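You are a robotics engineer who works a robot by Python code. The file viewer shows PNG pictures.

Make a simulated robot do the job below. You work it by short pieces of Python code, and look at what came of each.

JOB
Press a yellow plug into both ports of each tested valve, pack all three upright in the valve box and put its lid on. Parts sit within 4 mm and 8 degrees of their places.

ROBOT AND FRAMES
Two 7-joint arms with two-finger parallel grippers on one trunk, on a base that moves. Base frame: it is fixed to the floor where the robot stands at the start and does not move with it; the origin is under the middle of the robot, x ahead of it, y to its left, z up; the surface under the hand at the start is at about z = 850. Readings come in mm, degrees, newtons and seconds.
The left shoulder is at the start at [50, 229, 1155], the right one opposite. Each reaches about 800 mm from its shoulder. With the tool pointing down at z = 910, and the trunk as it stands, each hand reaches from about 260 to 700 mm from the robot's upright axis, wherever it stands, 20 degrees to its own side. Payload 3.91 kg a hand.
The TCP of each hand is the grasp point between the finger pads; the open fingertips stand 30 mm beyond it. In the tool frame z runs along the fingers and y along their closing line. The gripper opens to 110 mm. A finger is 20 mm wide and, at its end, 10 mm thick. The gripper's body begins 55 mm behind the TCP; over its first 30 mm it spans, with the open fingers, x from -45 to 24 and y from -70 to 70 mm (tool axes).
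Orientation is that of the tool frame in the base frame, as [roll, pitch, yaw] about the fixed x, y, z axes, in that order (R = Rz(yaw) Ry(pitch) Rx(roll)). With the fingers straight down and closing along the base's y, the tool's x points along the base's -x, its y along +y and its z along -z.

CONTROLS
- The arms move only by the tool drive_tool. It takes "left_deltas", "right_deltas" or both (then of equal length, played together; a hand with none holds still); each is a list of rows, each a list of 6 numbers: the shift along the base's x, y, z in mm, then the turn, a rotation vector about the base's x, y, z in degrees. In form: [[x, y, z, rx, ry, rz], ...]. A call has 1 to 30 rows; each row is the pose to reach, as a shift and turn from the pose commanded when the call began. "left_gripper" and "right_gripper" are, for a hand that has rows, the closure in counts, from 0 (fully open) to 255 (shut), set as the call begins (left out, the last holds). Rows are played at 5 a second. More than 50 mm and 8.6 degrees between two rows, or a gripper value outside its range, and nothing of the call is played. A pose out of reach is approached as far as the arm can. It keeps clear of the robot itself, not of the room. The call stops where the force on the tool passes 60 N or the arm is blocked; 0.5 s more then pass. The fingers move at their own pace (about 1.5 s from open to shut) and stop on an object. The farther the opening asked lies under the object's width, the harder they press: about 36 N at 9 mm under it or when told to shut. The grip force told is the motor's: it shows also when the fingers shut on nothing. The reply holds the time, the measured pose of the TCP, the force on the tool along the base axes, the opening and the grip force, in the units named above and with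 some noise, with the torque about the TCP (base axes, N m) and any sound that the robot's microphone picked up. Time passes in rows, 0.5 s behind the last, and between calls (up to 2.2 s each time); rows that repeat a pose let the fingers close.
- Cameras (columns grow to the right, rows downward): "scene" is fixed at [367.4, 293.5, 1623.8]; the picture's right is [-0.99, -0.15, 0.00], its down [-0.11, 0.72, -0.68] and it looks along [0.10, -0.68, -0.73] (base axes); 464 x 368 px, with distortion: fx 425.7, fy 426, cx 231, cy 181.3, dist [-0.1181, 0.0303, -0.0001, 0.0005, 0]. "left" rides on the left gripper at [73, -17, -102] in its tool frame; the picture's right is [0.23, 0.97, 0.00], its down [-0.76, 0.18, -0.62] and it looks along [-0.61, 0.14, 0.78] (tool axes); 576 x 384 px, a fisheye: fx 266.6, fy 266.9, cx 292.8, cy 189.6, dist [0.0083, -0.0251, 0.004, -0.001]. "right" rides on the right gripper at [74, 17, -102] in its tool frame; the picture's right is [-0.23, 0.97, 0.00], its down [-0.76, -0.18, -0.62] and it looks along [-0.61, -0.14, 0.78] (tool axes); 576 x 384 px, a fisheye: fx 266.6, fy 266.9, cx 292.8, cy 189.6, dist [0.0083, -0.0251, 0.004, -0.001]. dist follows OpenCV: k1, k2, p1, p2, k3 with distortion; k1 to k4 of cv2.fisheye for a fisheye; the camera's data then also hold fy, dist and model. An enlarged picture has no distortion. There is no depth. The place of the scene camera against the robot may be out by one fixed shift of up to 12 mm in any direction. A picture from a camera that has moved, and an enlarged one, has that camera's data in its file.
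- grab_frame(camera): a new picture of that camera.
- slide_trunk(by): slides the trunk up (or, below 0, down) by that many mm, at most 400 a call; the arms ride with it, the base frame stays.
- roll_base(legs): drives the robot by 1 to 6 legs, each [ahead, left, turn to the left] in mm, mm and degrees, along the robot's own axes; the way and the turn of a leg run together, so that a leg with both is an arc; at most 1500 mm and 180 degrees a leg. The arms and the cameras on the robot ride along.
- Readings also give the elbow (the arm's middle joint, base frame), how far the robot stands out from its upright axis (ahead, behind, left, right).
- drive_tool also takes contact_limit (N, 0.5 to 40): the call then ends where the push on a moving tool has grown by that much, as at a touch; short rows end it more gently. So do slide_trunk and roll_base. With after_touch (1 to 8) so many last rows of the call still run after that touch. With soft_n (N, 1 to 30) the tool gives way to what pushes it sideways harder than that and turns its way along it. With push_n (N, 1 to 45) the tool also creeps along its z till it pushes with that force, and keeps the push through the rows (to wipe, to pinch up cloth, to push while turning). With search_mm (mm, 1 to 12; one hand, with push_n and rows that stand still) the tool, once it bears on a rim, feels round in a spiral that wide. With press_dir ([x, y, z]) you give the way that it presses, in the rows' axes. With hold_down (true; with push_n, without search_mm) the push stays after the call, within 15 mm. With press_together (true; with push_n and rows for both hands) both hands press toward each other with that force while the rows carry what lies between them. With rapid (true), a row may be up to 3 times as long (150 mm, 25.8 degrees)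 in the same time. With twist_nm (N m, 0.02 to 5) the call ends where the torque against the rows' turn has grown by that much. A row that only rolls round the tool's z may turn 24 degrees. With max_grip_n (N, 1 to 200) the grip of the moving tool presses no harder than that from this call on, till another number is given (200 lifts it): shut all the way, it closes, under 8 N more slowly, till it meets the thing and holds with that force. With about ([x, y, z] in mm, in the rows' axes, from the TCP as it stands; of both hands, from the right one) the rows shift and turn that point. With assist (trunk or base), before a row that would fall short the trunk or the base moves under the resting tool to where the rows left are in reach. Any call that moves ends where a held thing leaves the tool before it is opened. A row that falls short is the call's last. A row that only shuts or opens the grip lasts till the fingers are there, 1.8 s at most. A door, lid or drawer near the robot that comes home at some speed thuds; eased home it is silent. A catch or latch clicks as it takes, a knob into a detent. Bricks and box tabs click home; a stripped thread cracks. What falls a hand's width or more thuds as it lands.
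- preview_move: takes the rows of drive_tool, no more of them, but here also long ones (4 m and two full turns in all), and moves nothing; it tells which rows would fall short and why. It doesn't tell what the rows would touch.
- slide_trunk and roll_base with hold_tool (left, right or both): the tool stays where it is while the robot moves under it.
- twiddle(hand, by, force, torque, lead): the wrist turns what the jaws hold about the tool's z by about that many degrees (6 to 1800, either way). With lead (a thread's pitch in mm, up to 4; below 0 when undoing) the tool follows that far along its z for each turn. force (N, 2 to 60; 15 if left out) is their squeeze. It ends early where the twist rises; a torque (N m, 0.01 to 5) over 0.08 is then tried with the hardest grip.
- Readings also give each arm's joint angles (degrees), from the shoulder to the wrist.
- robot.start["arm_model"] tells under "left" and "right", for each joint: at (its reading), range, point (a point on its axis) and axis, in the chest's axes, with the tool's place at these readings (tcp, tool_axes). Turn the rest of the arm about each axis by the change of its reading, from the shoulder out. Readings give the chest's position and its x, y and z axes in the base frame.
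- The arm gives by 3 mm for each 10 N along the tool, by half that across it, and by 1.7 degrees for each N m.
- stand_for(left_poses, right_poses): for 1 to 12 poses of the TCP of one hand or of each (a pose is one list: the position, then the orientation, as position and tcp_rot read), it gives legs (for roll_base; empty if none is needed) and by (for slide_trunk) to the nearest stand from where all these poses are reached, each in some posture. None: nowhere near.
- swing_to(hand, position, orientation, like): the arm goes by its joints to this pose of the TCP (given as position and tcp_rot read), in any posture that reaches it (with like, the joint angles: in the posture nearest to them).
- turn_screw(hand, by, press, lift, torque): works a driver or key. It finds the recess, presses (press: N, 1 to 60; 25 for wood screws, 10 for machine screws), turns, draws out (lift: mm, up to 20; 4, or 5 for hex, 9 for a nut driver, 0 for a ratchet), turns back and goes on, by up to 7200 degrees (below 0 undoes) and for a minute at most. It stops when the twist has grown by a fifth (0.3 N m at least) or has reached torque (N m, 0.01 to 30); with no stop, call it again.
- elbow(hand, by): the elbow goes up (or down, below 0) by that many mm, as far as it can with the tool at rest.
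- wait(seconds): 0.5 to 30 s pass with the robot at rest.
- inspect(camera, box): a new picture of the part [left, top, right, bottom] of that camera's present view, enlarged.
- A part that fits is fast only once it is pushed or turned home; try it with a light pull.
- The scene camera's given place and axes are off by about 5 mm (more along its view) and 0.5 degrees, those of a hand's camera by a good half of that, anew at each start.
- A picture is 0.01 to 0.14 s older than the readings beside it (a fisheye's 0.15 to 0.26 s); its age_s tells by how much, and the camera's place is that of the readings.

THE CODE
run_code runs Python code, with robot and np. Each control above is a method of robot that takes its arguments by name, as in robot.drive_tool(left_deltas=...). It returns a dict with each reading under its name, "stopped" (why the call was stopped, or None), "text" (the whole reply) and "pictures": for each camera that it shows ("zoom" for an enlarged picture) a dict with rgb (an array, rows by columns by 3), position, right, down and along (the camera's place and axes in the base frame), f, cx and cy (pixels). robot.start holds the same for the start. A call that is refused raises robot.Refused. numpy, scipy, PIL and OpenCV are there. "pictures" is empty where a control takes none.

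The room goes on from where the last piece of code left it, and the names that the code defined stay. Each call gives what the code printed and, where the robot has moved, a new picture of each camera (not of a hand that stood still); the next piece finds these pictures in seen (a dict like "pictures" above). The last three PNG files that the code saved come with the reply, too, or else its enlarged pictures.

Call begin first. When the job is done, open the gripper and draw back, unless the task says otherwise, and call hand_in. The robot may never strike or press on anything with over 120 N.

Request:
begin()

```text
The code runs in /workdir/runs/start0.
t: 0.0
left_position: [350.0, -41.4, 1169.0]
left_tcp_rot: [-180.0, -0.1, -179.9]
left_wrist_force: [-0.2, -0.7, 0.7]
left_wrist_torque: [-0.01, -0.01, 0.01]
left_width: 110.1
left_grasp_force: 0.2
left_joint angles: [111.5, 6.7, -75.5, 91.9, -67.2, 105.2, -89.0]
left_elbow: [337.7, 245.9, 1271.8]
right_position: [286.9, -437.7, 1141.7]
right_tcp_rot: [-179.9, 0.0, 179.9]
right_wrist_force: [0.4, -0.1, -0.6]
right_wrist_torque: [-0.02, 0.01, -0.01]
right_width: 110.1
right_grasp_force: 0.0
right_joint angles: [42.9, 98.2, -11.9, 114.8, -69.9, 115.2, -154.5]
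right_elbow: [35.6, -536.4, 1199.6]
trunk travel left (down, up): [-375.0, 128.0]
robot x, y, heading: [-1.6, -0.9, 0.1]
stands out: [407.0, 295.0, 303.0, 600.0]
chest position: [-0.9, 1.2, 1154.6]
chest axes: [[1.0, 0.0, 0.0], [0.0, 1.0, 0.0], [0.0, 0.0, 1.0]]
at 0 s; pictures: scene, right, left
```

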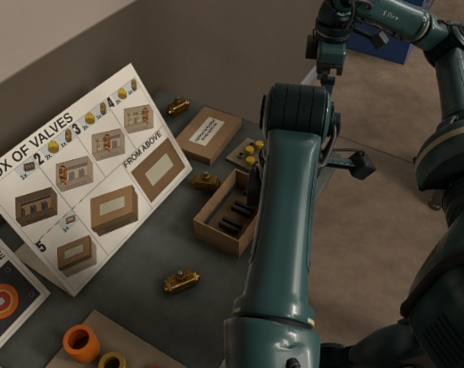

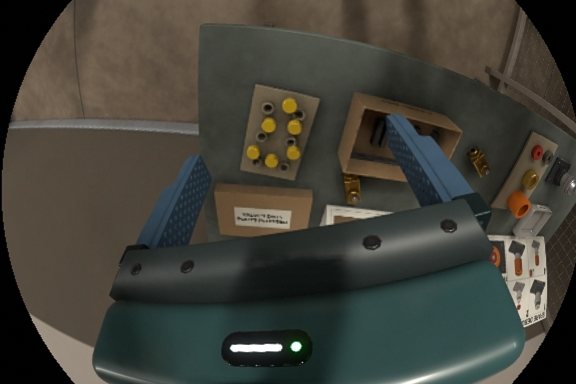

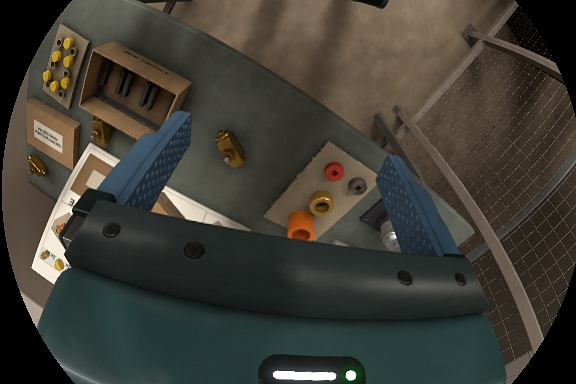

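```python
import json
print(robot.start.keys())
print(json.dumps(robot.start["arm_model"], default=str)[:3000])
for k,p in robot.start["pictures"].items():
    print(k, {a:b for a,b in p.items() if a!='rgb'})
r=robot.inspect(camera="scene", box=[0,60,200,300])
print(r["text"])
```

```text
dict_keys(['stopped', 'text', 't', 'left_position', 'left_tcp_rot', 'left_wrist_force', 'left_wrist_torque', 'left_width', 'left_grasp_force', 'left_joint angles', 'left_elbow', 'right_position', 'right_tcp_rot', 'right_wrist_force', 'right_wrist_torque', 'right_width', 'right_grasp_force', 'right_joint angles', 'right_elbow', 'trunk travel left (down, up)', 'robot x, y, heading', 'stands out', 'chest position', 'chest axes', 'pictures', 'arm_model'])
{"left": {"at": [111.52, 6.74, -75.52, 91.92, -67.2, 105.18, -88.97], "range": [[-66.0, 170.0], [-23.0, 147.0], [-147.0, 147.0], [2.0, 144.0], [-164.0, 164.0], [-115.0, 115.0], [-172.0, 172.0]], "point": [[50.0, 164.6, 0.0], [50.0, 229.0, 0.0], [135.9, 239.9, 33.9], [336.7, 246.2, 118.4], [353.5, 155.2, 151.0], [350.1, -41.6, 204.5], [350.0, -41.6, 149.5]], "axis": [[0.0, -1.0, 0.0], [-0.3668, 0.0, 0.9303], [-0.9239, -0.1174, -0.3642], [0.3825, -0.2483, -0.89], [0.0169, 0.9649, -0.262], [0.9998, -0.0177, -0.0008], [0.0008, 0.0001, 1.0]], "slides": [false, false, false, false, false, false, false], "tcp": [349.9, -41.6, 14.5], "tool_axes": [[-1.0, -0.0003, 0.0008], [-0.0003, 1.0, -0.0001], [-0.0008, -0.0001, -1.0]]}, "right": {"at": [42.87, 98.17, -11.87, 114.82, -69.86, 115.16, -154.54], "range": [[-66.0, 170.0], [-23.0, 147.0], [-147.0, 147.0], [2.0, 144.0], [-164.0, 164.0], [-115.0, 115.0], [-172.0, 172.0]], "point": [[50.0, -164.6, 0.0], [50.0, -229.0, 0.0], [41.0, -321.1, 9.7], [37.1, -536.4, 42.6], [121.0, -517.3, 89.7], [287.7, -437.9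, 176.4], [287.7, -437.9, 121.4]], "axis": [[0.0, -1.0, 0.0], [-0.7329, 0.0, -0.6804], [-0.0967, -0.9899, 0.1041], [-0.5084, 0.139, 0.8498], [0.8172, 0.3891, 0.4252], [-0.4299, 0.9029, 0.0002], [-0.0001, 0.0002, -1.0]], "slides": [false, false, false, false, false, false, false], "tcp": [287.7, -437.9, -13.6], "tool_axes": [[-1.0, -0.0001, 0.0001], [-0.0001, 1.0, 0.0002], [-0.0001, 0.0002, -1.0]]}}
scene {'position': array([ 367.4,  293.5, 1623.8]), 'right': array([-0.9883, -0.1526,  0.    ]), 'down': array([-0.1113,  0.7207, -0.6843]), 'along': array([ 0.1044, -0.6762, -0.7292]), 'f': 425.7, 'cx': 231.0, 'cy': 181.3, 'fy': 426.0, 'dist': array([-1.181e-01,  3.030e-02, -1.000e-04,  5.000e-04,  0.000e+00]), 'model': 'radial', 'age_s': 0.025}
right {'position': array([ 214.5, -421.5, 1244.2]), 'right': array([ 2.288e-01,  9.735e-01, -2.000e-04]), 'down': array([ 0.7616, -0.1789,  0.6229]), 'along': array([ 0.6064, -0.1427, -0.7823]), 'f': 266.6, 'cx': 292.8, 'cy': 189.6, 'fy': 266.9, 'dist': array([ 0.0083, -0.0251,  0.004 , -0.001 ]), 'model': 'fisheye', 'age_s': 0.21}
left {'position': array([ 276. ,  -58.9, 1271.9]), 'right': array([-2.278e-01,  9.737e-01,  4.000e-04]), 'down': array([0.762 , 0.178 , 0.6227]), 'along': array([ 0.6062,  0.1423, -0.7825]), 'f': 266.6, 'cx': 292.8, 'cy': 189.6, 'fy': 266.9, 'dist': array([ 0.0083, -0.0251,  0.004 , -0.001 ]), 'model': 'fisheye', 'age_s': 0.225}
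1.49 times; it has an f, cx and cy of its own
at 0 s; pictures: 002_zoom.png
```

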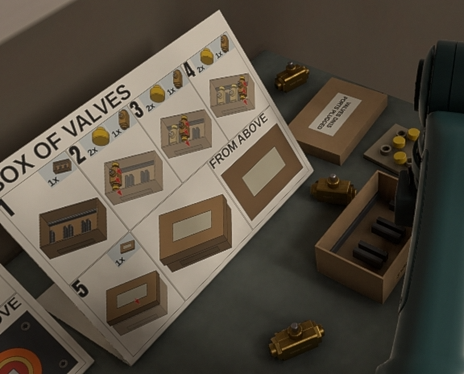

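```python
from PIL import Image
import cv2
def zoom(cam, box, name=None, scale=None):
    r=robot.inspect(camera=cam, box=box)
    p=r["pictures"]["zoom"]
    if name:
        im=Image.fromarray(p["rgb"])
        if scale: im=im.resize((int(im.width*scale),int(im.height*scale)),Image.LANCZOS)
        im.save(name)
    return p
a=zoom("scene",[5,140,105,240],"a.png",2)
b=zoom("scene",[75,75,165,165],"b.png",2)
c=zoom("scene",[40,150,185,290],"c.png",2)
```

```text
at 0 s; pictures: a.png, b.png, c.png
```

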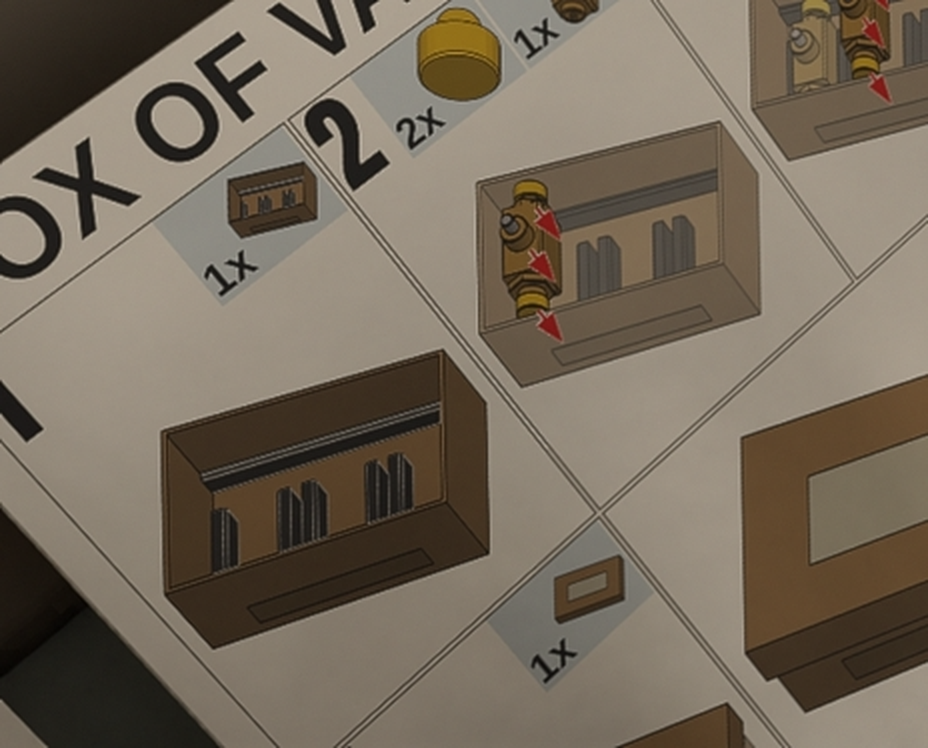

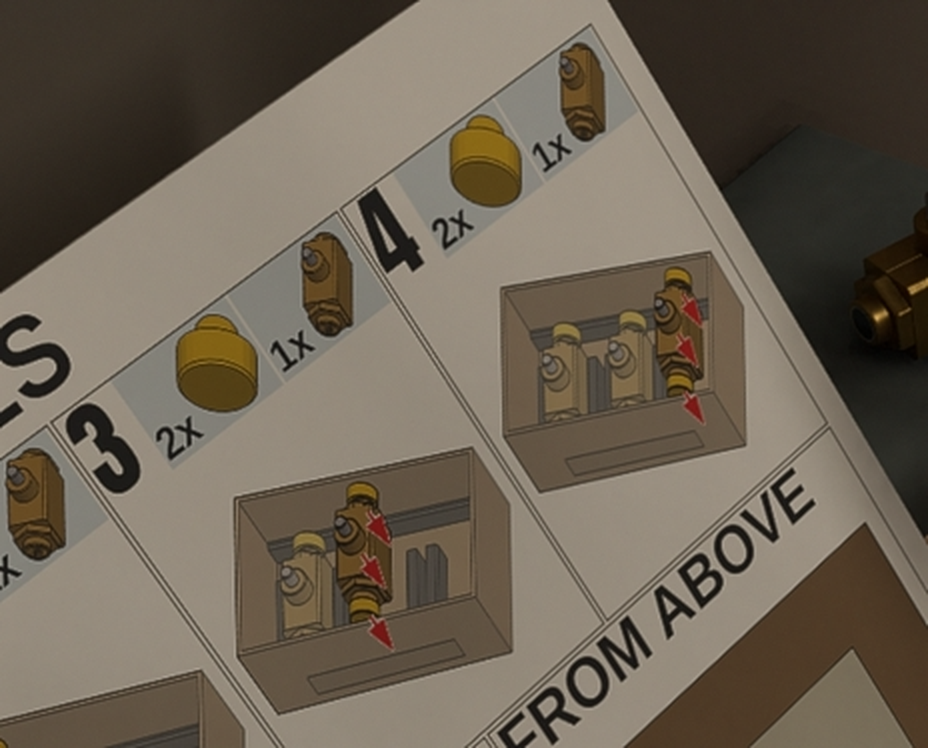

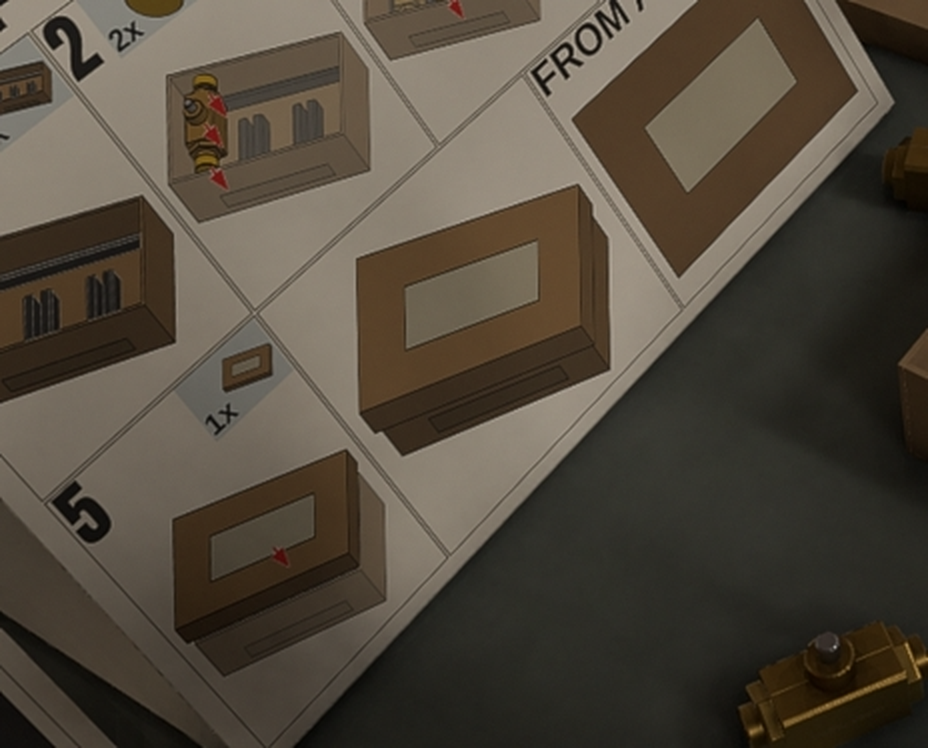

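```python
a=zoom("right",[225,70,335,190],"a.png",1.6)
b=zoom("right",[330,80,470,220],"b.png",1.6)
c=zoom("left",[200,115,260,180],"c.png",1.6)
print({k:v for k,v in a.items() if k!='rgb'}, a['rgb'].shape)
```

```text
{'position': array([ 214.5, -421.5, 1244.2]), 'right': array([ 2.288e-01,  9.735e-01, -2.000e-04]), 'down': array([ 0.7616, -0.1789,  0.6229]), 'along': array([ 0.6064, -0.1427, -0.7823]), 'f': 1167.3, 'cx': 351.0, 'cy': 574.1, 'age_s': 0.21} (576, 576, 3)
at 0 s; pictures: a.png, b.png, c.png
```

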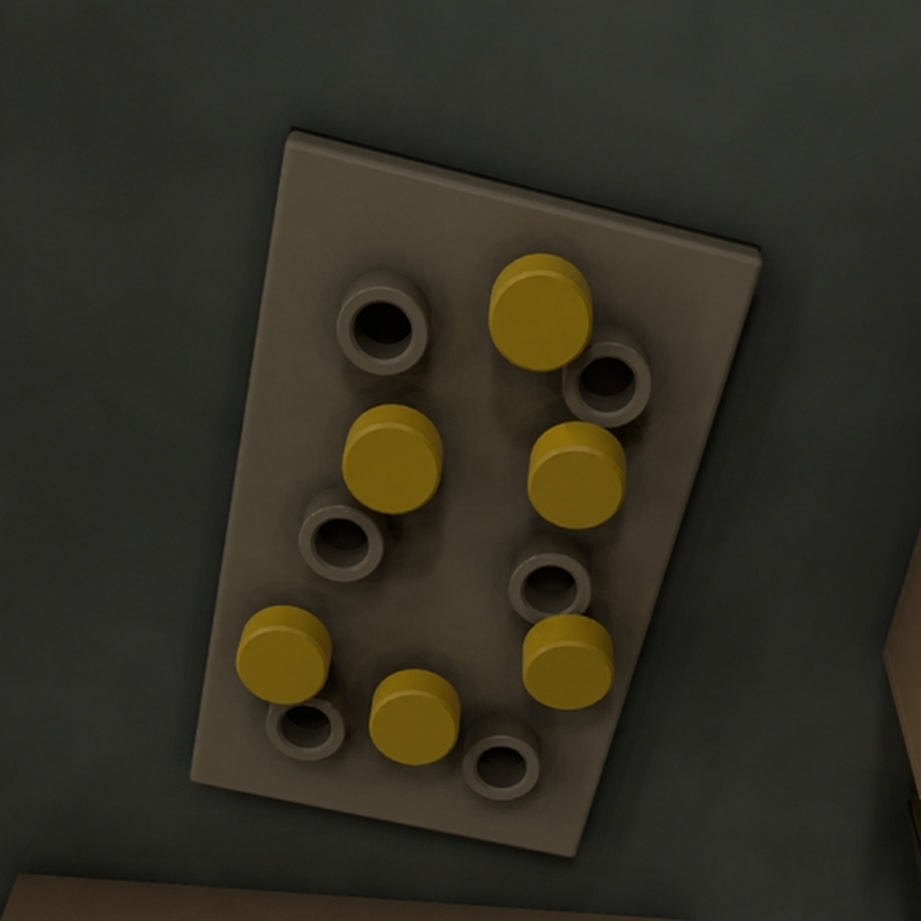

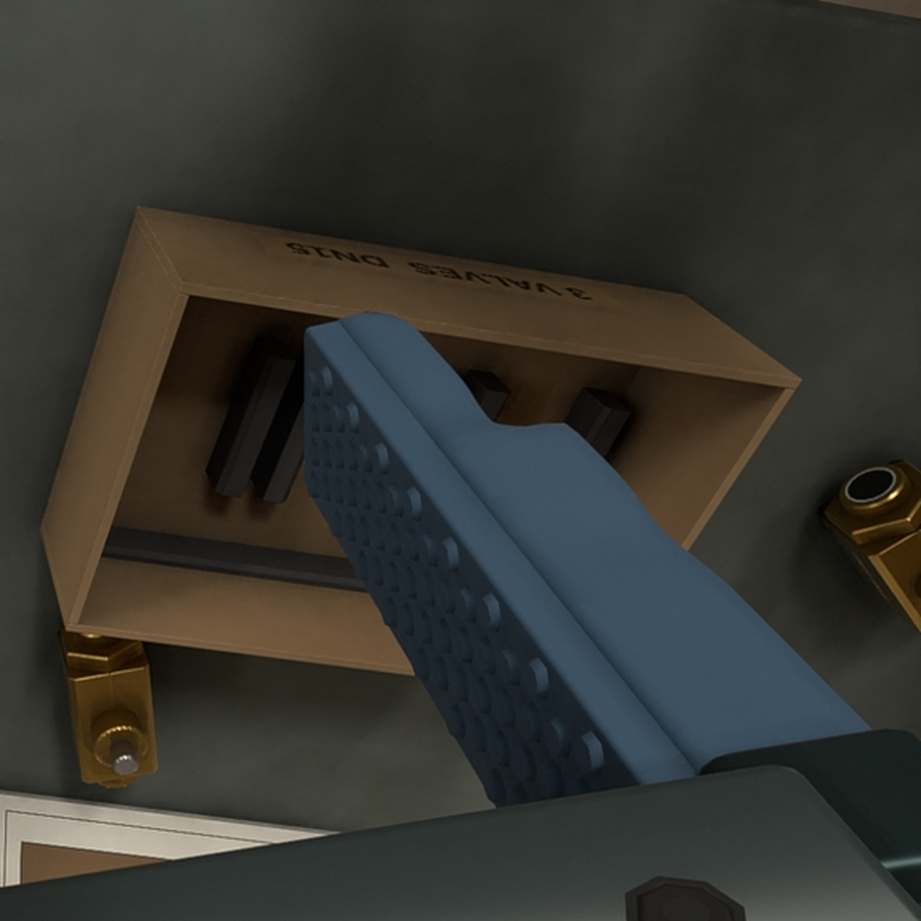

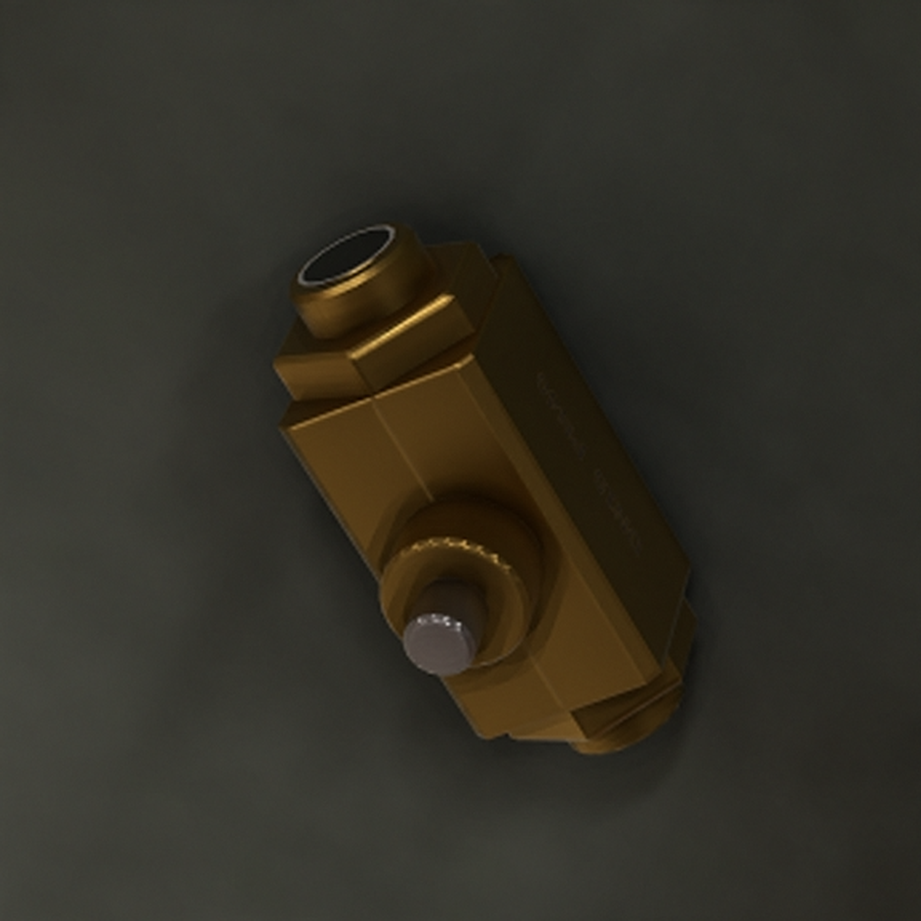

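```python
from scipy.spatial.transform import Rotation as Rot
np.set_printoptions(precision=2, suppress=True, linewidth=160)
def camR(p):
    M=np.array([p['right'],p['down'],p['along']],float).T
    U,_,Vt=np.linalg.svd(M); return U@Vt
def ray(p,u,v):
    f=p['f']; fy=p.get('fy',f)
    if 'dist' in p and p.get('model') in('fisheye','radial'):
        K=np.array([[f,0,p['cx']],[0,fy,p['cy']],[0,0,1.]])
        pt=np.array([[[u,v]]],float)
        if p['model']=='fisheye':
            x=(u-p['cx'])/f; y=(v-p['cy'])/fy; td=np.hypot(x,y); k=p['dist']; th=td
            for _ in range(20):
                th=td/(1+k[0]*th**2+k[1]*th**4+k[2]*th**6+k[3]*th**8)
            d=np.array([np.sin(th)*x/max(td,1e-9),np.sin(th)*y/max(td,1e-9),np.cos(th)])
        else:
            q=cv2.undistortPoints(pt,K,np.array(p['dist']))[0,0]; d=np.array([q[0],q[1],1])
    else:
        d=np.array([(u-p['cx'])/f,(v-p['cy'])/fy,1])
    d=camR(p)@d
    return np.array(p['position'],float), d/np.linalg.norm(d)
def onz(p,u,v,z):
    o,d=ray(p,u,v); return o+d*(z-o[2])/d[2]
def proj(p,X):
    X=np.atleast_2d(np.array(X,float)); c=(X-p['position'])@camR(p)
    f=p['f']; fy=p.get('fy',f)
    if p.get('model')=='fisheye':
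        r=np.hypot(c[:,0],c[:,1]); th=np.arctan2(r,c[:,2]); k=p['dist']
        td=th*(1+k[0]*th**2+k[1]*th**4+k[2]*th**6+k[3]*th**8)
        x=td*c[:,0]/np.maximum(r,1e-9); y=td*c[:,1]/np.maximum(r,1e-9)
    else:
        x=c[:,0]/c[:,2]; y=c[:,1]/c[:,2]
        if p.get('model')=='radial':
            k=p['dist']; r2=x*x+y*y; s=1+k[0]*r2+k[1]*r2*r2+k[4]*r2**3
            x,y=x*s+2*k[2]*x*y+k[3]*(r2+2*x*x), y*s+k[2]*(r2+2*y*y)+2*k[3]*x*y
    return np.squeeze(np.c_[f*x+p['cx'],fy*y+p['cy']])
def tri(*obs):
    A=np.zeros((3,3)); b=np.zeros(3); rs=[]
    for p,u,v in obs:
        o,d=ray(p,u,v); P=np.eye(3)-np.outer(d,d); A+=P; b+=P@o; rs.append((o,d))
    X=np.linalg.solve(A,b)
    return X,[round(float(np.linalg.norm(np.cross(X-o,d))),2) for o,d in rs]
S=robot.start['pictures']
sc,R0,L0=S['scene'],S['right'],S['left']
print('valveA',tri((sc,181,273),(L0,228,160),(R0,486,166)))
print('valveB',tri((sc,207,173),(L0,95,136),(R0,353,196)))
print('valveC',tri((sc,178,98),(L0,30,165)))
print('valveA base',onz(sc,181,282,865),onz(sc,206,181,865),onz(sc,178,105,865))
print('tray',[onz(R0,u,v,855) for u,v in [(256,84),(320,97),(296,180),(241,171)]])
print('box bottom',[onz(R0,u,v,850) for u,v in [(354,93),(440,113),(338,150)]])
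print('lid',[onz(sc,u,v,880) for u,v in [(176,139),(205,107),(241,118),(211,155)]])
print('board',[onz(sc,u,v,850) for u,v in [(75,296),(192,171)]])
print('table',[onz(R0,u,v,850) for u,v in [(201,24),(400,52),(200,150)]], onz(sc,160,88,850),onz(L0,470,235,850))
print('other plate',[onz(L0,u,v,855) for u,v in [(329,141),(264,215),(378,175)]])
```

```text
valveA (array([ 524.49, -114.66,  897.52]), [8.23, 4.86, 10.36])
valveB (array([ 527.21, -388.67,  897.14]), [8.03, 3.52, 5.11])
valveC (array([ 697.24, -757.28,  839.91]), [1.61, 1.61])
valveA base [ 533.2  -120.07  865.  ] [ 536.66 -401.83  865.  ] [ 678.23 -691.93  865.  ]
tray [array([ 308.73, -499.87,  855.  ]), array([ 351.38, -411.46,  855.  ]), array([ 495.84, -481.74,  855.  ]), array([ 453.52, -573.1 ,  855.  ])]
box bottom [array([ 356.64, -358.15,  850.  ]), array([ 413.86, -207.61,  850.  ]), array([ 453.32, -398.04,  850.  ])]
lid [array([ 641.5, -525.9,  880. ]), array([ 592.62, -674.51,  880.  ]), array([ 483.28, -639.93,  880.  ]), array([ 538.21, -479.15,  880.  ])]
board [array([742.54, -60.41, 850.  ]), array([ 582.12, -444.5 ,  850.  ])]
table [array([ 194.78, -552.17,  850.  ]), array([ 300.77, -277.06,  850.  ]), array([ 395.68, -632.47,  850.  ])] [ 762.84 -790.67  850.  ] [649.39 553.97 850.  ]
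other plate [array([477.36,  54.29, 855.  ]), array([682.01, -28.12, 855.  ]), array([524.63, 172.84, 855.  ])]
at 0 s; pictures: none, as the robot has not moved
```

```python
import time,datetime
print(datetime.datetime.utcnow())
rs=[robot.wait(seconds=0.5) for _ in range(8)]
for k in ['left_position','left_tcp_rot','right_position','right_tcp_rot','left_wrist_force','robot x, y, heading','left_width']:
    A=np.array([r[k] for r in rs]); 
    if 'rot' in k: A=(A+90)%360-90
    print(k,A.mean(0),A.std(0))
print(rs[-1]['text'])
print('board top',tri((sc,132,64),(L0,32,267)),'board bottom',tri((sc,192,171),(L0,78,143)))
print(robot.stand_for(left_poses=[[680,-692,890,180,0,160]])['text'])
print(robot.stand_for(right_poses=[[680,-692,890,180,0,160]])['text'])
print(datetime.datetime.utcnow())
```

```text
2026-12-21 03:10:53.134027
left_position [ 350.   -41.4 1169. ] [0. 0. 0.]
left_tcp_rot [180.    -0.12 180.1 ] [0.   0.04 0.  ]
right_position [ 286.91 -437.7  1141.69] [0.03 0.   0.03]
right_tcp_rot [180.1   0.  179.9] [0. 0. 0.]
left_wrist_force [ 0.24 -0.05 -0.14] [0.37 0.5  0.58]
robot x, y, heading [-1.6 -0.9  0.1] [0. 0. 0.]
left_width 110.1 0.0
t: 4.1
left_position: [350.0, -41.4, 1169.0]
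left_tcp_rot: [-180.0, -0.1, -179.9]
left_wrist_force: [0.9, 0.5, 0.6]
left_mean force: [0.23, -0.15, -0.45]
left_wrist_torque: [0.0, 0.02, -0.01]
left_width: 110.1
left_grasp_force: 0.1
left_joint angles: [111.5, 6.7, -75.5, 91.9, -67.2, 105.2, -89.0]
left_elbow: [337.7, 245.9, 1271.8]
right_position: [286.9, -437.7, 1141.7]
right_tcp_rot: [-179.9, 0.0, 179.9]
right_wrist_force: [0.3, -0.2, -0.2]
right_mean force: [0.0, -0.05, -0.34]
right_wrist_torque: [0.01, -0.01, 0.01]
right_width: 110.1
right_grasp_force: 0.0
right_joint angles: [42.9, 98.2, -11.9, 114.8, -69.9, 115.2, -154.5]
right_elbow: [35.6, -536.4, 1199.6]
trunk travel left (down, up): [-375.0, 128.0]
robot x, y, heading: [-1.6, -0.9, 0.1]
stands out: [407.0, 295.0, 303.0, 600.0]
chest position: [-0.9, 1.2, 1154.6]
chest axes: [[1.0, 0.0, 0.0], [0.0, 1.0, 0.0], [0.0, 0.0, 1.0]]
board top (array([ 717.63, -504.47, 1113.25]), [0.6, 0.6]) board bottom (array([ 587.88, -479.98,  834.31]), [14.91, 14.91])
legs: [[150.0, -900.0, 0.0]]
by: 0.0
legs: [[75.0, -225.0, 0.0], [0.0, 0.0, 30.0]]
by: 0.0
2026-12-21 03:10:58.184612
at 4 s; pictures: scene
```

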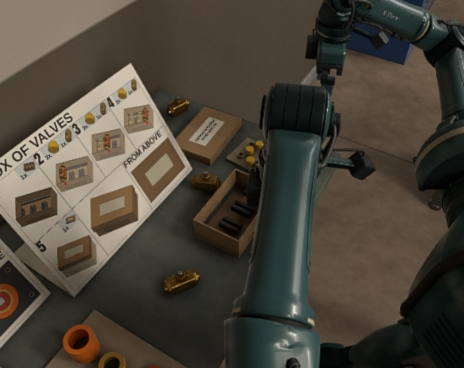

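```python
last=rs[-1]
def upd(r):
    global last
    if 'left_position' in r: last=r
    return r
def P(h): return np.array(last[h+'_position'],float)
def RR(h): return Rot.from_euler('xyz',last[h+'_tcp_rot'],degrees=True).as_matrix()
def Rz(a): return Rot.from_euler('z',a,degrees=True).as_matrix()
def Ry(a): return Rot.from_euler('y',a,degrees=True).as_matrix()
def Rx(a): return Rot.from_euler('x',a,degrees=True).as_matrix()
RD=np.diag([-1.,1,-1])
def down(yaw=0,tilt=0):
    # yaw: heading of the hand (tool -x); tilt>0: fingers lean forward
    return Rz(yaw)@Ry(-tilt)@RD
def eul(R): return Rot.from_matrix(R).as_euler('xyz',degrees=True)
def rv(R): return Rot.from_matrix(R).as_rotvec(degrees=True)
def st(h=None):
    for hh in ([h] if h else ['left','right']):
        print(hh,P(hh),np.array(last[hh+'_tcp_rot']),'F',last.get(hh+'_mean force',last[hh+'_wrist_force']),'w',last[hh+'_width'],'g',last[hh+'_grasp_force'],'q',last[hh+'_joint angles'])
def mkrows(h,p,R,n):
    dp=np.zeros(3) if p is None else np.array(p,float)-P(h)
    dr=np.zeros(3) if R is None else rv(R@RR(h).T)
    return [list(map(float,np.r_[dp*s,dr*s])) for s in np.arange(1,n+1)/n]
def nrows(h,p,R,step,astep):
    d=0 if p is None else np.linalg.norm(np.array(p,float)-P(h))
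    a=0 if R is None else np.linalg.norm(rv(R@RR(h).T))
    return max(1,int(np.ceil(max(d/step,a/astep))))
def report(r):
    t=r['text']
    keep=[l for l in t.split('\n') if not any(l.startswith(k) for k in ['t:','left_','right_','trunk travel','robot x','stands out','chest ','at '])]
    if keep: print('  >>',' | '.join(keep))
def go(left=None,right=None,step=30,astep=6,hold=0,lg=None,rg=None,**kw):
    T={h:t for h,t in (('left',left),('right',right)) if t is not None}
    n=max(nrows(h,t[0],t[1],step,astep) for h,t in T.items())
    n=min(n,30-hold)
    args=dict(kw)
    for h,t in T.items():
        rows=mkrows(h,t[0],t[1],n); args[h+'_deltas']=rows+[rows[-1]]*hold
    if lg is not None: args['left_gripper']=lg
    if rg is not None: args['right_gripper']=rg
    r=upd(robot.drive_tool(**args)); report(r)
    for h,t in T.items():
        e=0 if t[0] is None else np.linalg.norm(P(h)-t[0]); a=0 if t[1] is None else np.linalg.norm(rv(t[1]@RR(h).T))
        if e>2 or a>1: print('  !!',h,'off by',round(e,1),'mm',round(a,1),'deg')
    return r
def prev(h,p,R,n=6):
    r=robot.preview_move(**{h+'_deltas':mkrows(h,p,R,n)}); print(r['text']); return r
def grab(cam):
    r=robot.grab_frame(camera=cam); return r['pictures'][cam]
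def save(p,name,scale=1.6):
    im=Image.fromarray(p['rgb'] if isinstance(p,dict) else p)
    im.resize((int(im.width*scale),int(im.height*scale)),Image.LANCZOS).save(name)
prev('left',[380,-60,1150],down(0,-38))
prev('right',[300,-400,1150],down(-20,-38))
prev('right',[300,-400,1150],down(-20,-15))
```

```text
every row is in reach
every row is in reach
every row is in reach
at 4 s; pictures: scene
```

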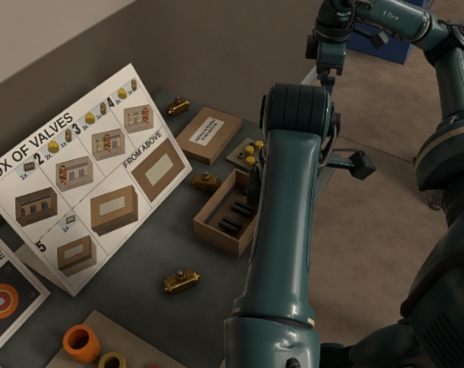

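```python
r=go(left=([380,-20,1170],down(0,-38)))
st(); print(r['text'])
```

```text
>> left joints allow a turn about the tool's z of: [60.0, -310.0]
left [ 379.7  -20.3 1171.2] [-179.5  -38.   179.8] F [1.0, 0.0, -0.9] w 110.1 g 0.0 q [111.6, 4.2, -91.8, 64.6, -33.8, 114.0, -107.6]
right [ 287.2 -437.6 1141.8] [-179.9    0.   179.9] F [-0.4, 0.5, -0.5] w 110.1 g 0.1 q [42.5, 97.8, -11.0, 114.7, -69.9, 115.8, -154.3]
t: 5.8
left_position: [379.7, -20.3, 1171.2]
left_tcp_rot: [-179.5, -38.0, 179.8]
left_wrist_force: [1.0, 0.0, -0.9]
left_wrist_torque: [-0.02, 0.02, -0.02]
left_width: 110.1
left_grasp_force: 0.0
left_joint angles: [111.6, 4.2, -91.8, 64.6, -33.8, 114.0, -107.6]
left_elbow: [336.7, 231.2, 1269.1]
right_position: [287.2, -437.6, 1141.8]
right_tcp_rot: [-179.9, 0.0, 179.9]
right_wrist_force: [-0.4, 0.5, -0.5]
right_wrist_torque: [0.03, 0.01, 0.0]
right_width: 110.1
right_grasp_force: 0.1
right_joint angles: [42.5, 97.8, -11.0, 114.7, -69.9, 115.8, -154.3]
right_elbow: [39.0, -537.4, 1193.4]
left joints allow a turn about the tool's z of: [60.0, -310.0]
trunk travel left (down, up): [-375.0, 128.0]
robot x, y, heading: [-1.6, -0.9, 0.1]
stands out: [551.0, 295.0, 295.0, 600.0]
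chest position: [0.4, 0.2, 1154.7]
chest axes: [[1.0, 0.0, -0.0003], [0.0, 1.0, -0.0001], [0.0003, 0.0001, 1.0]]
at 6 s; pictures: scene, left
```

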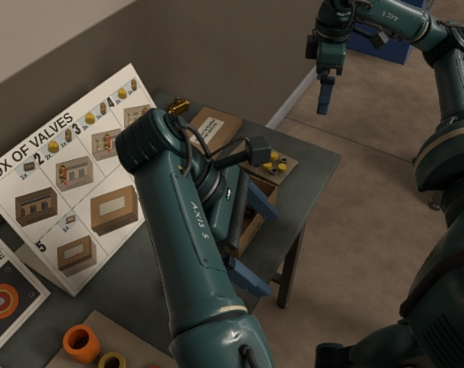

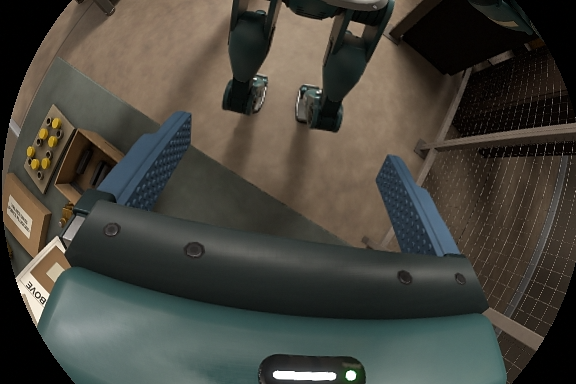

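```python
r=go(left=([360,150,1130],down(0,0)),right=([330,-330,1130],down(0,0)))
st()
r=upd(robot.roll_base(legs=[[0,0,-21],[30,-150,0]])); report(r); st(); print(r['robot x, y, heading'],r['stands out'])
```

```text
>> left joints allow a turn about the tool's z of: [70.0, -300.0] | right joints allow a turn about the tool's z of: [330.0, -30.0]
left [ 359.9  149.7 1130.1] [ 179.8    0.1 -179.8] F [0.1, 0.4, -0.2] w 110.1 g 0.0 q [120.9, 43.5, -93.5, 115.4, -62.2, 96.6, -106.9]
right [ 330.9 -329.3 1128.5] [-179.9    0.   179.9] F [-0.1, -0.8, -0.6] w 110.1 g 0.0 q [-4.8, 118.7, 23.3, 119.9, -56.7, 89.7, -143.0]
left [ 365.3 -139.1 1129.6] [179.7  -0.1 159.5] F [0.8, -0.9, 0.6] w 110.1 g 0.0 q [120.9, 43.3, -93.5, 115.2, -62.1, 96.7, -106.9]
right [ 167.3 -576.9 1130. ] [180.    0.1 159.2] F [-0.4, 0.0, 0.5] w 110.1 g 0.0 q [-4.7, 118.6, 23.3, 119.8, -56.7, 89.8, -143.1]
[-26.3, -147.2, -20.7] [405.0, 295.0, 487.0, 571.0]
at 11 s; pictures: scene, right, left
```

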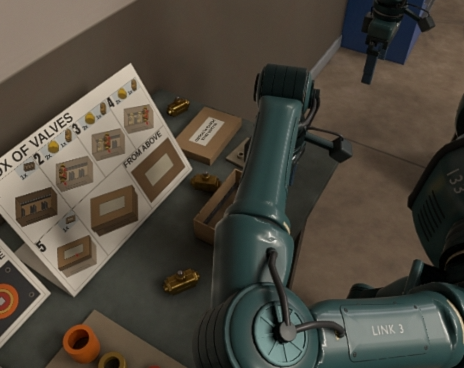

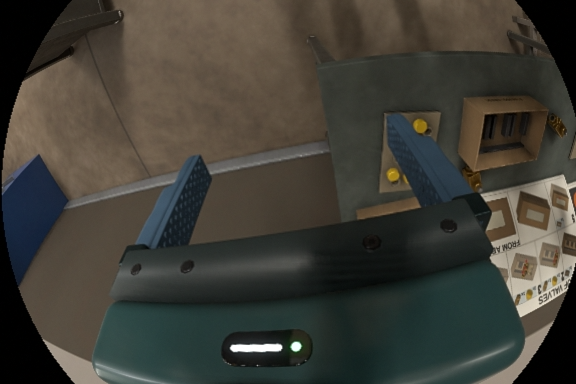

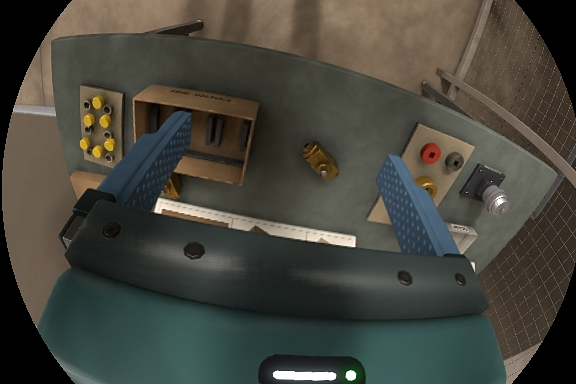

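```python
H=-21.0
def T(d,t,z): return Rz(H)@np.array([d,t,z],float)
def TI(X): return np.array(X,float)@Rz(H)
def D(yaw=0,tilt=0): return down(H+yaw,tilt)
NOM={'left':dict(f=266.6,fy=266.9,cx=292.8,cy=189.6,dist=np.array([0.0083,-0.0251,0.004,-0.001]),model='fisheye')}
NOM['right']=NOM['left']
views=[]
def shot(h,X=None,rad=60,tag='',full=None):
    # enlarged picture round the point X (rad mm); stores the tool pose with it
    f=full if full is not None else grab(h)
    if X is None: p=f
    else:
        c=proj(f,X); dist=np.linalg.norm(np.array(X)-f['position']); s=max(rad/dist*f['f'],20)
        W,Hh=f['rgb'].shape[1],f['rgb'].shape[0]
        box=[int(max(0,c[0]-s)),int(max(0,c[1]-s)),int(min(W,c[0]+s)),int(min(Hh,c[1]+s))]
        r=upd(robot.inspect(camera=h,box=box)); p=r['pictures']['zoom']
    p=dict(p); p['hand']=h; p['tag']=tag
    if h!='scene': p['tp']=P(h); p['tR']=RR(h)
    views.append(p); p['id']=len(views)-1
    return p
def settle(s=0.5): return upd(robot.wait(seconds=s))
def montage(ps,name,cols=None,size=576):
    ims=[p['rgb'] if isinstance(p,dict) else p for p in ps]
    cols=cols or len(ims); rows=(len(ims)+cols-1)//cols
    M=np.zeros((rows*size,cols*size,3),np.uint8)
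    for i,im in enumerate(ims):
        s=size/max(im.shape[:2]); im2=cv2.resize(im,(int(im.shape[1]*s),int(im.shape[0]*s)),interpolation=cv2.INTER_AREA if s<1 else cv2.INTER_CUBIC)
        M[(i//cols)*size:(i//cols)*size+im2.shape[0],(i%cols)*size:(i%cols)*size+im2.shape[1]]=im2
    Image.fromarray(M).save(name)
BOX=T(509,-126,890); TRAY=T(552,-315,865); VA=T(540,79,870); VB=T(645,-182,870); VC=T(881,-402,870); LID=T(734,-339,875)
r=go(left=(T(560,-110,1060),D(0,-20)),right=(T(560,-345,1030),D(0,-20))); settle(); st()
fl=grab('left'); fr=grab('right')
a=shot('left',BOX,110,'box',fl); b=shot('right',TRAY,85,'tray',fr)
save(a,'a.png'); save(b,'b.png')
```

```text
>> right hand out of reach, approached as far as the arm can: row 8 (row 8: joint 1, 2 at its end (1 is at the shoulder); short by 13.0 mm and 1.0 degrees) | left joints allow a turn about the tool's z of: [40.0, -320.0] | right joints allow a turn about the tool's z of: [310.0, -30.0]
  !! left off by 25.3 mm 1.9 deg
  !! right off by 41.5 mm 3.2 deg
left [ 469.1 -282.6 1067.2] [179.9 -18.1 159. ] F [-0.11, -0.23, 0.31] w 110.1 g 0.0 q [104.4, 9.0, -98.1, 57.0, -61.5, 105.0, -130.8]
right [ 361.1 -531.4 1045.3] [179.9 -16.7 159.2] F [-0.11, -0.11, 0.1] w 110.1 g 0.0 q [-65.9, 146.9, 63.6, 75.9, -57.3, 96.6, -143.2]
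at 14 s; pictures: scene, right, left, a.png, b.png
```

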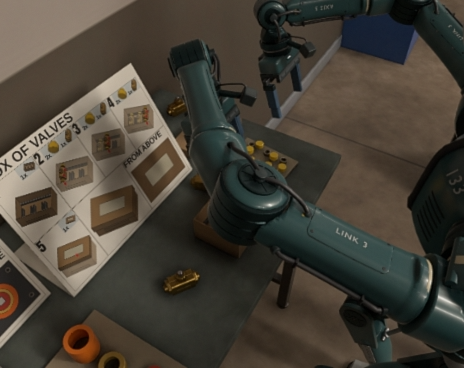

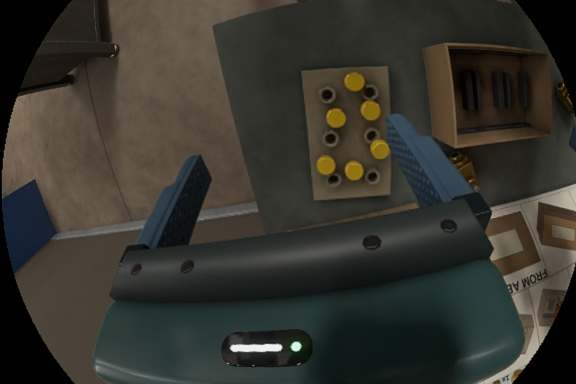

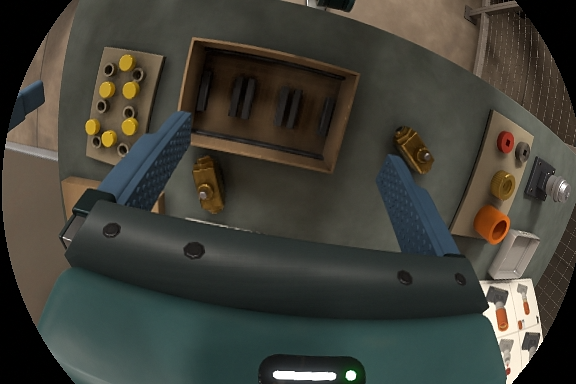

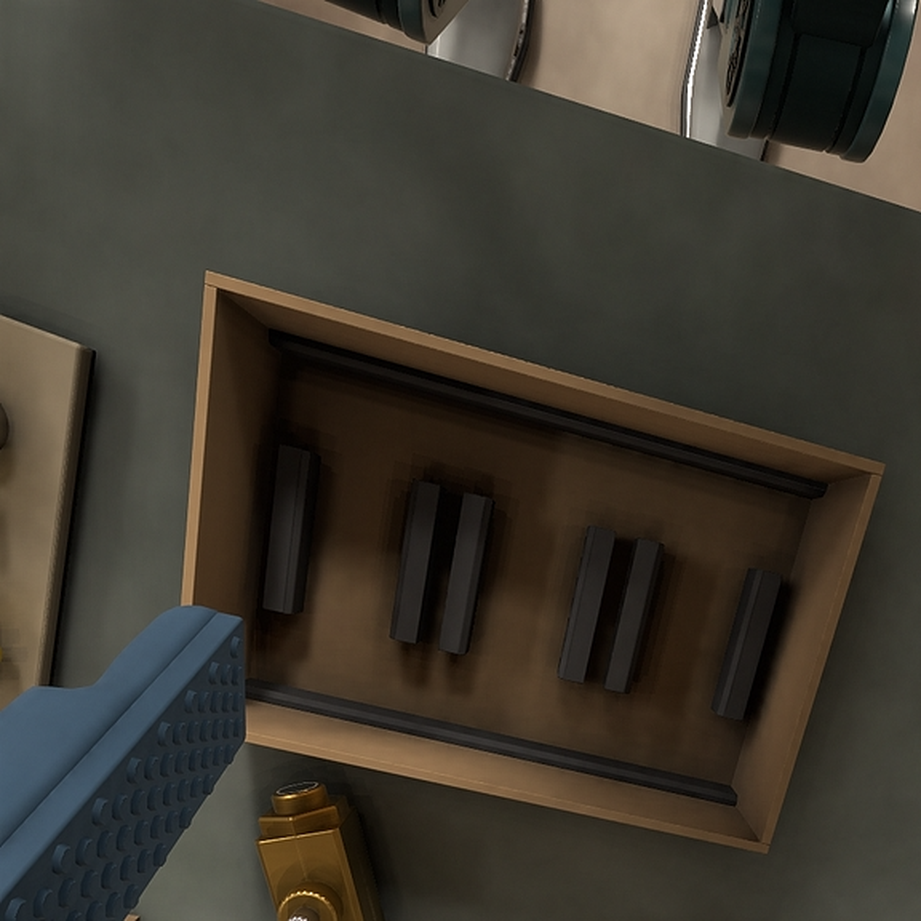

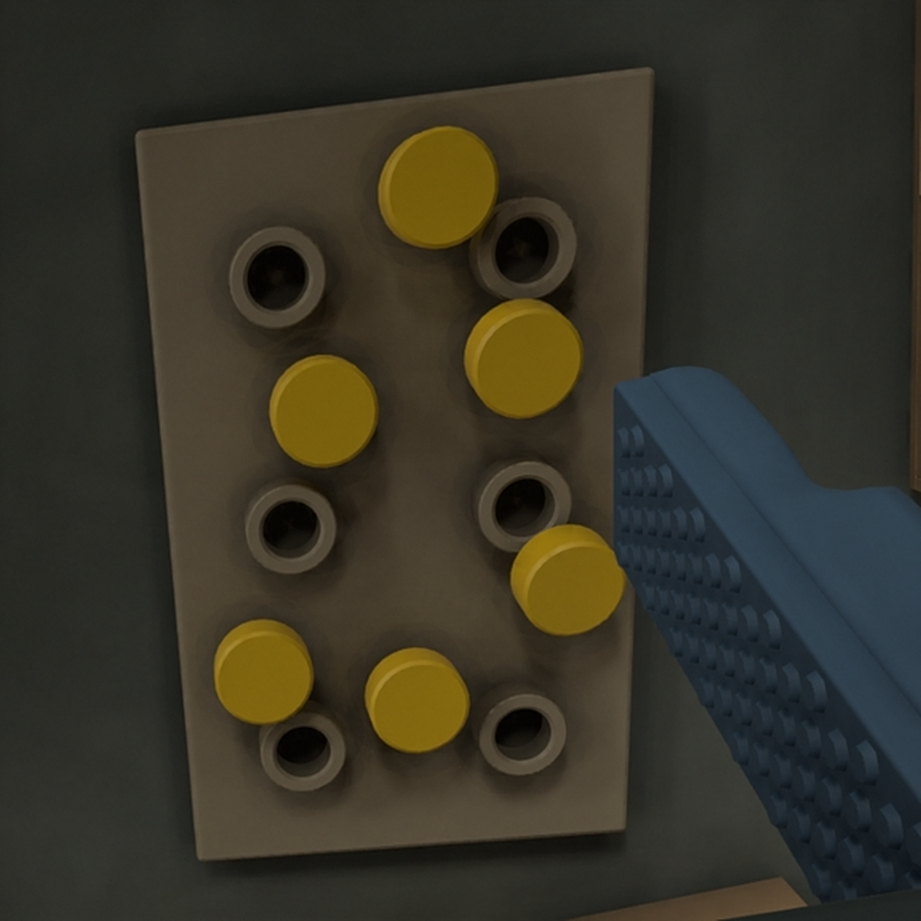

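```python
from scipy.optimize import least_squares
AM=robot.start['arm_model']
def fk(h,q,chest=None):
    m=AM[h]; Rm=np.eye(3); tm=np.zeros(3); pts=[]
    for i in range(7):
        ax=np.array(m['axis'][i]); ax=ax/np.linalg.norm(ax); pt=np.array(m['point'][i])
        pts.append(Rm@pt+tm)
        Ri=Rot.from_rotvec(ax*np.radians(q[i]-m['at'][i])).as_matrix()
        tm=Rm@(pt-Ri@pt)+tm; Rm=Rm@Ri
    p=Rm@np.array(m['tcp'])+tm; R=Rm@np.array(m['tool_axes']).T
    cp,cR=chest if chest is not None else (np.array(last['chest position']),np.array(last['chest axes']).T)
    return cR@p+cp, cR@R, [cR@x+cp for x in pts]
def ik(h,p,R,q0,chest=None,w=0.02):
    rg=np.array(AM[h]['range']); q0=np.clip(np.array(q0,float),rg[:,0]+1,rg[:,1]-1)
    def f(q):
        pp,Rr,_=fk(h,q,chest); return np.r_[pp-p,3*rv(Rr@R.T),w*(q-q0)]
    s=least_squares(f,q0,bounds=(rg[:,0],rg[:,1])); e=np.linalg.norm(s.fun[:6])
    return s.x,e,float(np.min(np.minimum(s.x-rg[:,0],rg[:,1]-s.x)))
for h in ['left','right']:
    p,R,pts=fk(h,last[h+'_joint angles']); print(h,p-P(h),rv(R@RR(h).T),pts[3],last[h+'_elbow'])
QN=[95,30,-90,90,-60,95,-110]
q,e,m=ik('right',T(480,-330,1080),D(0,0),QN); print(q,e,m)
r=go(right=(T(480,-330,1100),D(0,0))); st('right')
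try:
    r=upd(robot.swing_to(hand='right',position=list(T(480,-330,1100)),orientation=list(eul(D(0,0))),like=list(q))); report(r)
except robot.Refused as ex: print('refused',ex)
st()
```

```text
left [-0.08 -1.39  1.32] [-0.11 -0.16 -0.01] [ 394.01  -34.53 1228.61] [395.1, -33.3, 1229.7]
right [-0.04 -0.27  1.69] [ 0.04 -0.04  0.06] [ 119.56 -616.31 1256.3 ] [119.7, -615.3, 1254.3]
[ 105.77   43.11  -89.44  101.43  -76.36   98.74 -120.29] 0.0035879206521815103 16.264089646785123
  >> right joints allow a turn about the tool's z of: [300.0, -50.0]
right [ 330.3 -480.5 1100.2] [-179.9    0.1  158.8] F [0.1, 0.1, 0.2] w 110.1 g 0.1 q [-51.5, 141.2, 63.4, 99.8, -61.4, 85.2, -126.8]
left [ 469.1 -282.5 1067.4] [179.9 -18.  159. ] F [0.1, -0.3, 0.4] w 110.1 g 0.1 q [105.0, 8.9, -99.0, 57.0, -60.7, 104.6, -131.0]
right [ 330.1 -480.3 1099.4] [-179.8    0.   158.9] F [0.2, 0.3, 1.0] w 110.1 g 0.1 q [105.4, 42.3, -85.3, 99.8, -76.0, 102.9, -120.2]
at 20 s; pictures: scene, right
```

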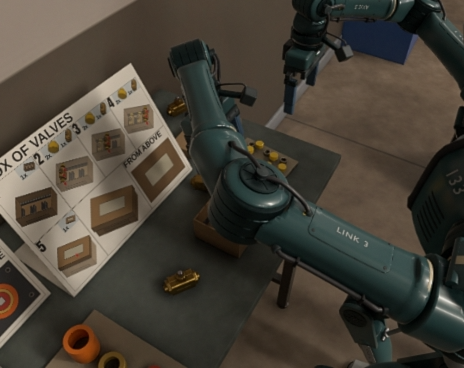

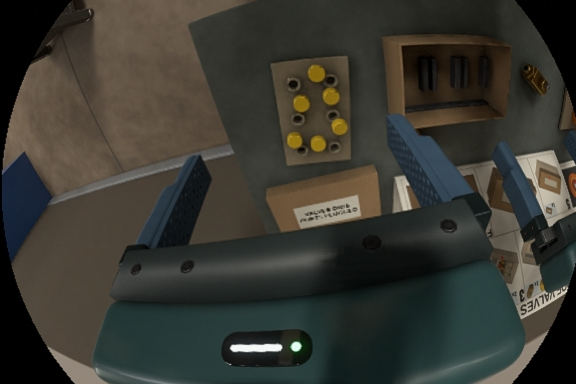

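```python
def mount(p): # camera in tool frame from a stored view
    return p['tR'].T@(p['position']-p['tp']), p['tR'].T@camR(p)
MT={'left':mount(views[0]),'right':mount(views[1])}
print(MT)
def aim(h,X,R,uv=(293,120),dist=250):
    t,Rc=MT[h]; p=dict(NOM[h]); Rw=R@Rc
    p.update(position=np.zeros(3),right=Rw[:,0],down=Rw[:,1],along=Rw[:,2])
    _,d=ray(p,*uv); return np.array(X)-d*dist-R@t
def gpts(h,p,R,w=110):
    g=[[x,s*(w/2+y),z] for x in(-10,10) for s in(-1,1) for y,z in((0,30),(10,30),(18,-30))]
    g+=[[x,y,z] for x in(-45,24) for y in(-70,70) for z in(-55,-85,-120)]
    c=MT[h][0]; g+=[list(c+np.array([x,y,z])) for x in(-22,22) for y in(-22,22) for z in(-30,10)]
    g+=[[x,y,z] for x in(-50,50) for y in(-50,50) for z in(-190,-240)]
    return np.array(g)@R.T+p
def clear(h,p,R,w=110):
    G=TI(gpts(h,p,R,w)); n=np.array([-263,0,149.]); n/=np.linalg.norm(n)
    b=[(g-np.array([702,0,850]))@n for g in G if g[2]<1135 and g[1]>-235]
    return round(G[:,2].min()), (round(min(b)) if b else None)
go(left=(T(450,150,1100),D(0,0)))
plan=[(D(0,0),(293,110),250),(D(-45,0),(293,110),240),(D(-90,0),(293,110),240),(D(-90,25),(293,130),260),(D(-135,-10),(293,110),250),(D(-90,-30),(293,110),240),(D(0,-25),(260,130),260),(D(25,10),(293,110),260),(D(0,25),(293,100),250)]
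for R,uv,ds in plan:
    p=aim('right',TRAY,R,uv,ds); q,e,m=ik('right',p,R,last['right_joint angles'])
    print(TI(p),clear('right',p,R),q,round(e,1),round(m))
```

```text
{'left': (array([  73.36,  -17.68, -103.46]), array([[ 0.23, -0.76, -0.61],
       [ 0.97,  0.18,  0.14],
       [ 0.  , -0.63,  0.78]])), 'right': (array([  72.57,   17.07, -102.65]), array([[-0.23, -0.76, -0.61],
       [ 0.97, -0.18, -0.14],
       [ 0.  , -0.62,  0.78]]))}
  >> left joints allow a turn about the tool's z of: [30.0, -310.0]
  !! left off by 3.1 mm 0.3 deg
[ 535.69 -311.33  995.1 ] (965, None) [  94.78   35.77  -91.42   89.93  -86.13   91.38 -125.57] 0.0 24
[ 544.99 -303.98  985.79] (956, 283) [ 94.38  33.63 -92.66  87.09 -86.35  89.96 -81.36] 0.0 25
[ 554.84 -302.25  985.79] (956, 207) [ 94.96  32.14 -93.68  84.11 -85.72  89.41 -37.92] 0.0 26
[ 560.53 -225.62  968.56] (937, 109) [  94.78    6.   -100.93   66.06  -94.22  103.97  -31.43] 0.0 11
[ 549.98 -322.21  995.95] (965, None) [ 93.9   41.7  -90.41  93.54 -88.21  82.08   7.21] 0.0 33
[ 554.84 -364.35  975.98] (945, None) [ 88.4   51.04 -90.25  84.08 -64.89  72.63 -61.07] 0.0 42
[ 580.69 -275.72  995.04] (964, 137) [  91.32    9.21  -90.34   38.94  -75.88  112.36 -147.27] 0.0 3
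[ 510.43 -329.42  998.84] (968, None) [  94.52   46.62  -90.12  105.41  -91.79   83.96 -145.67] 0.0 26
[ 488.61 -313.32  982.57] (951, None) [  91.98   47.96  -92.32  121.48 -113.51   81.93 -104.2 ] 0.0 23
at 23 s; pictures: scene, left
```

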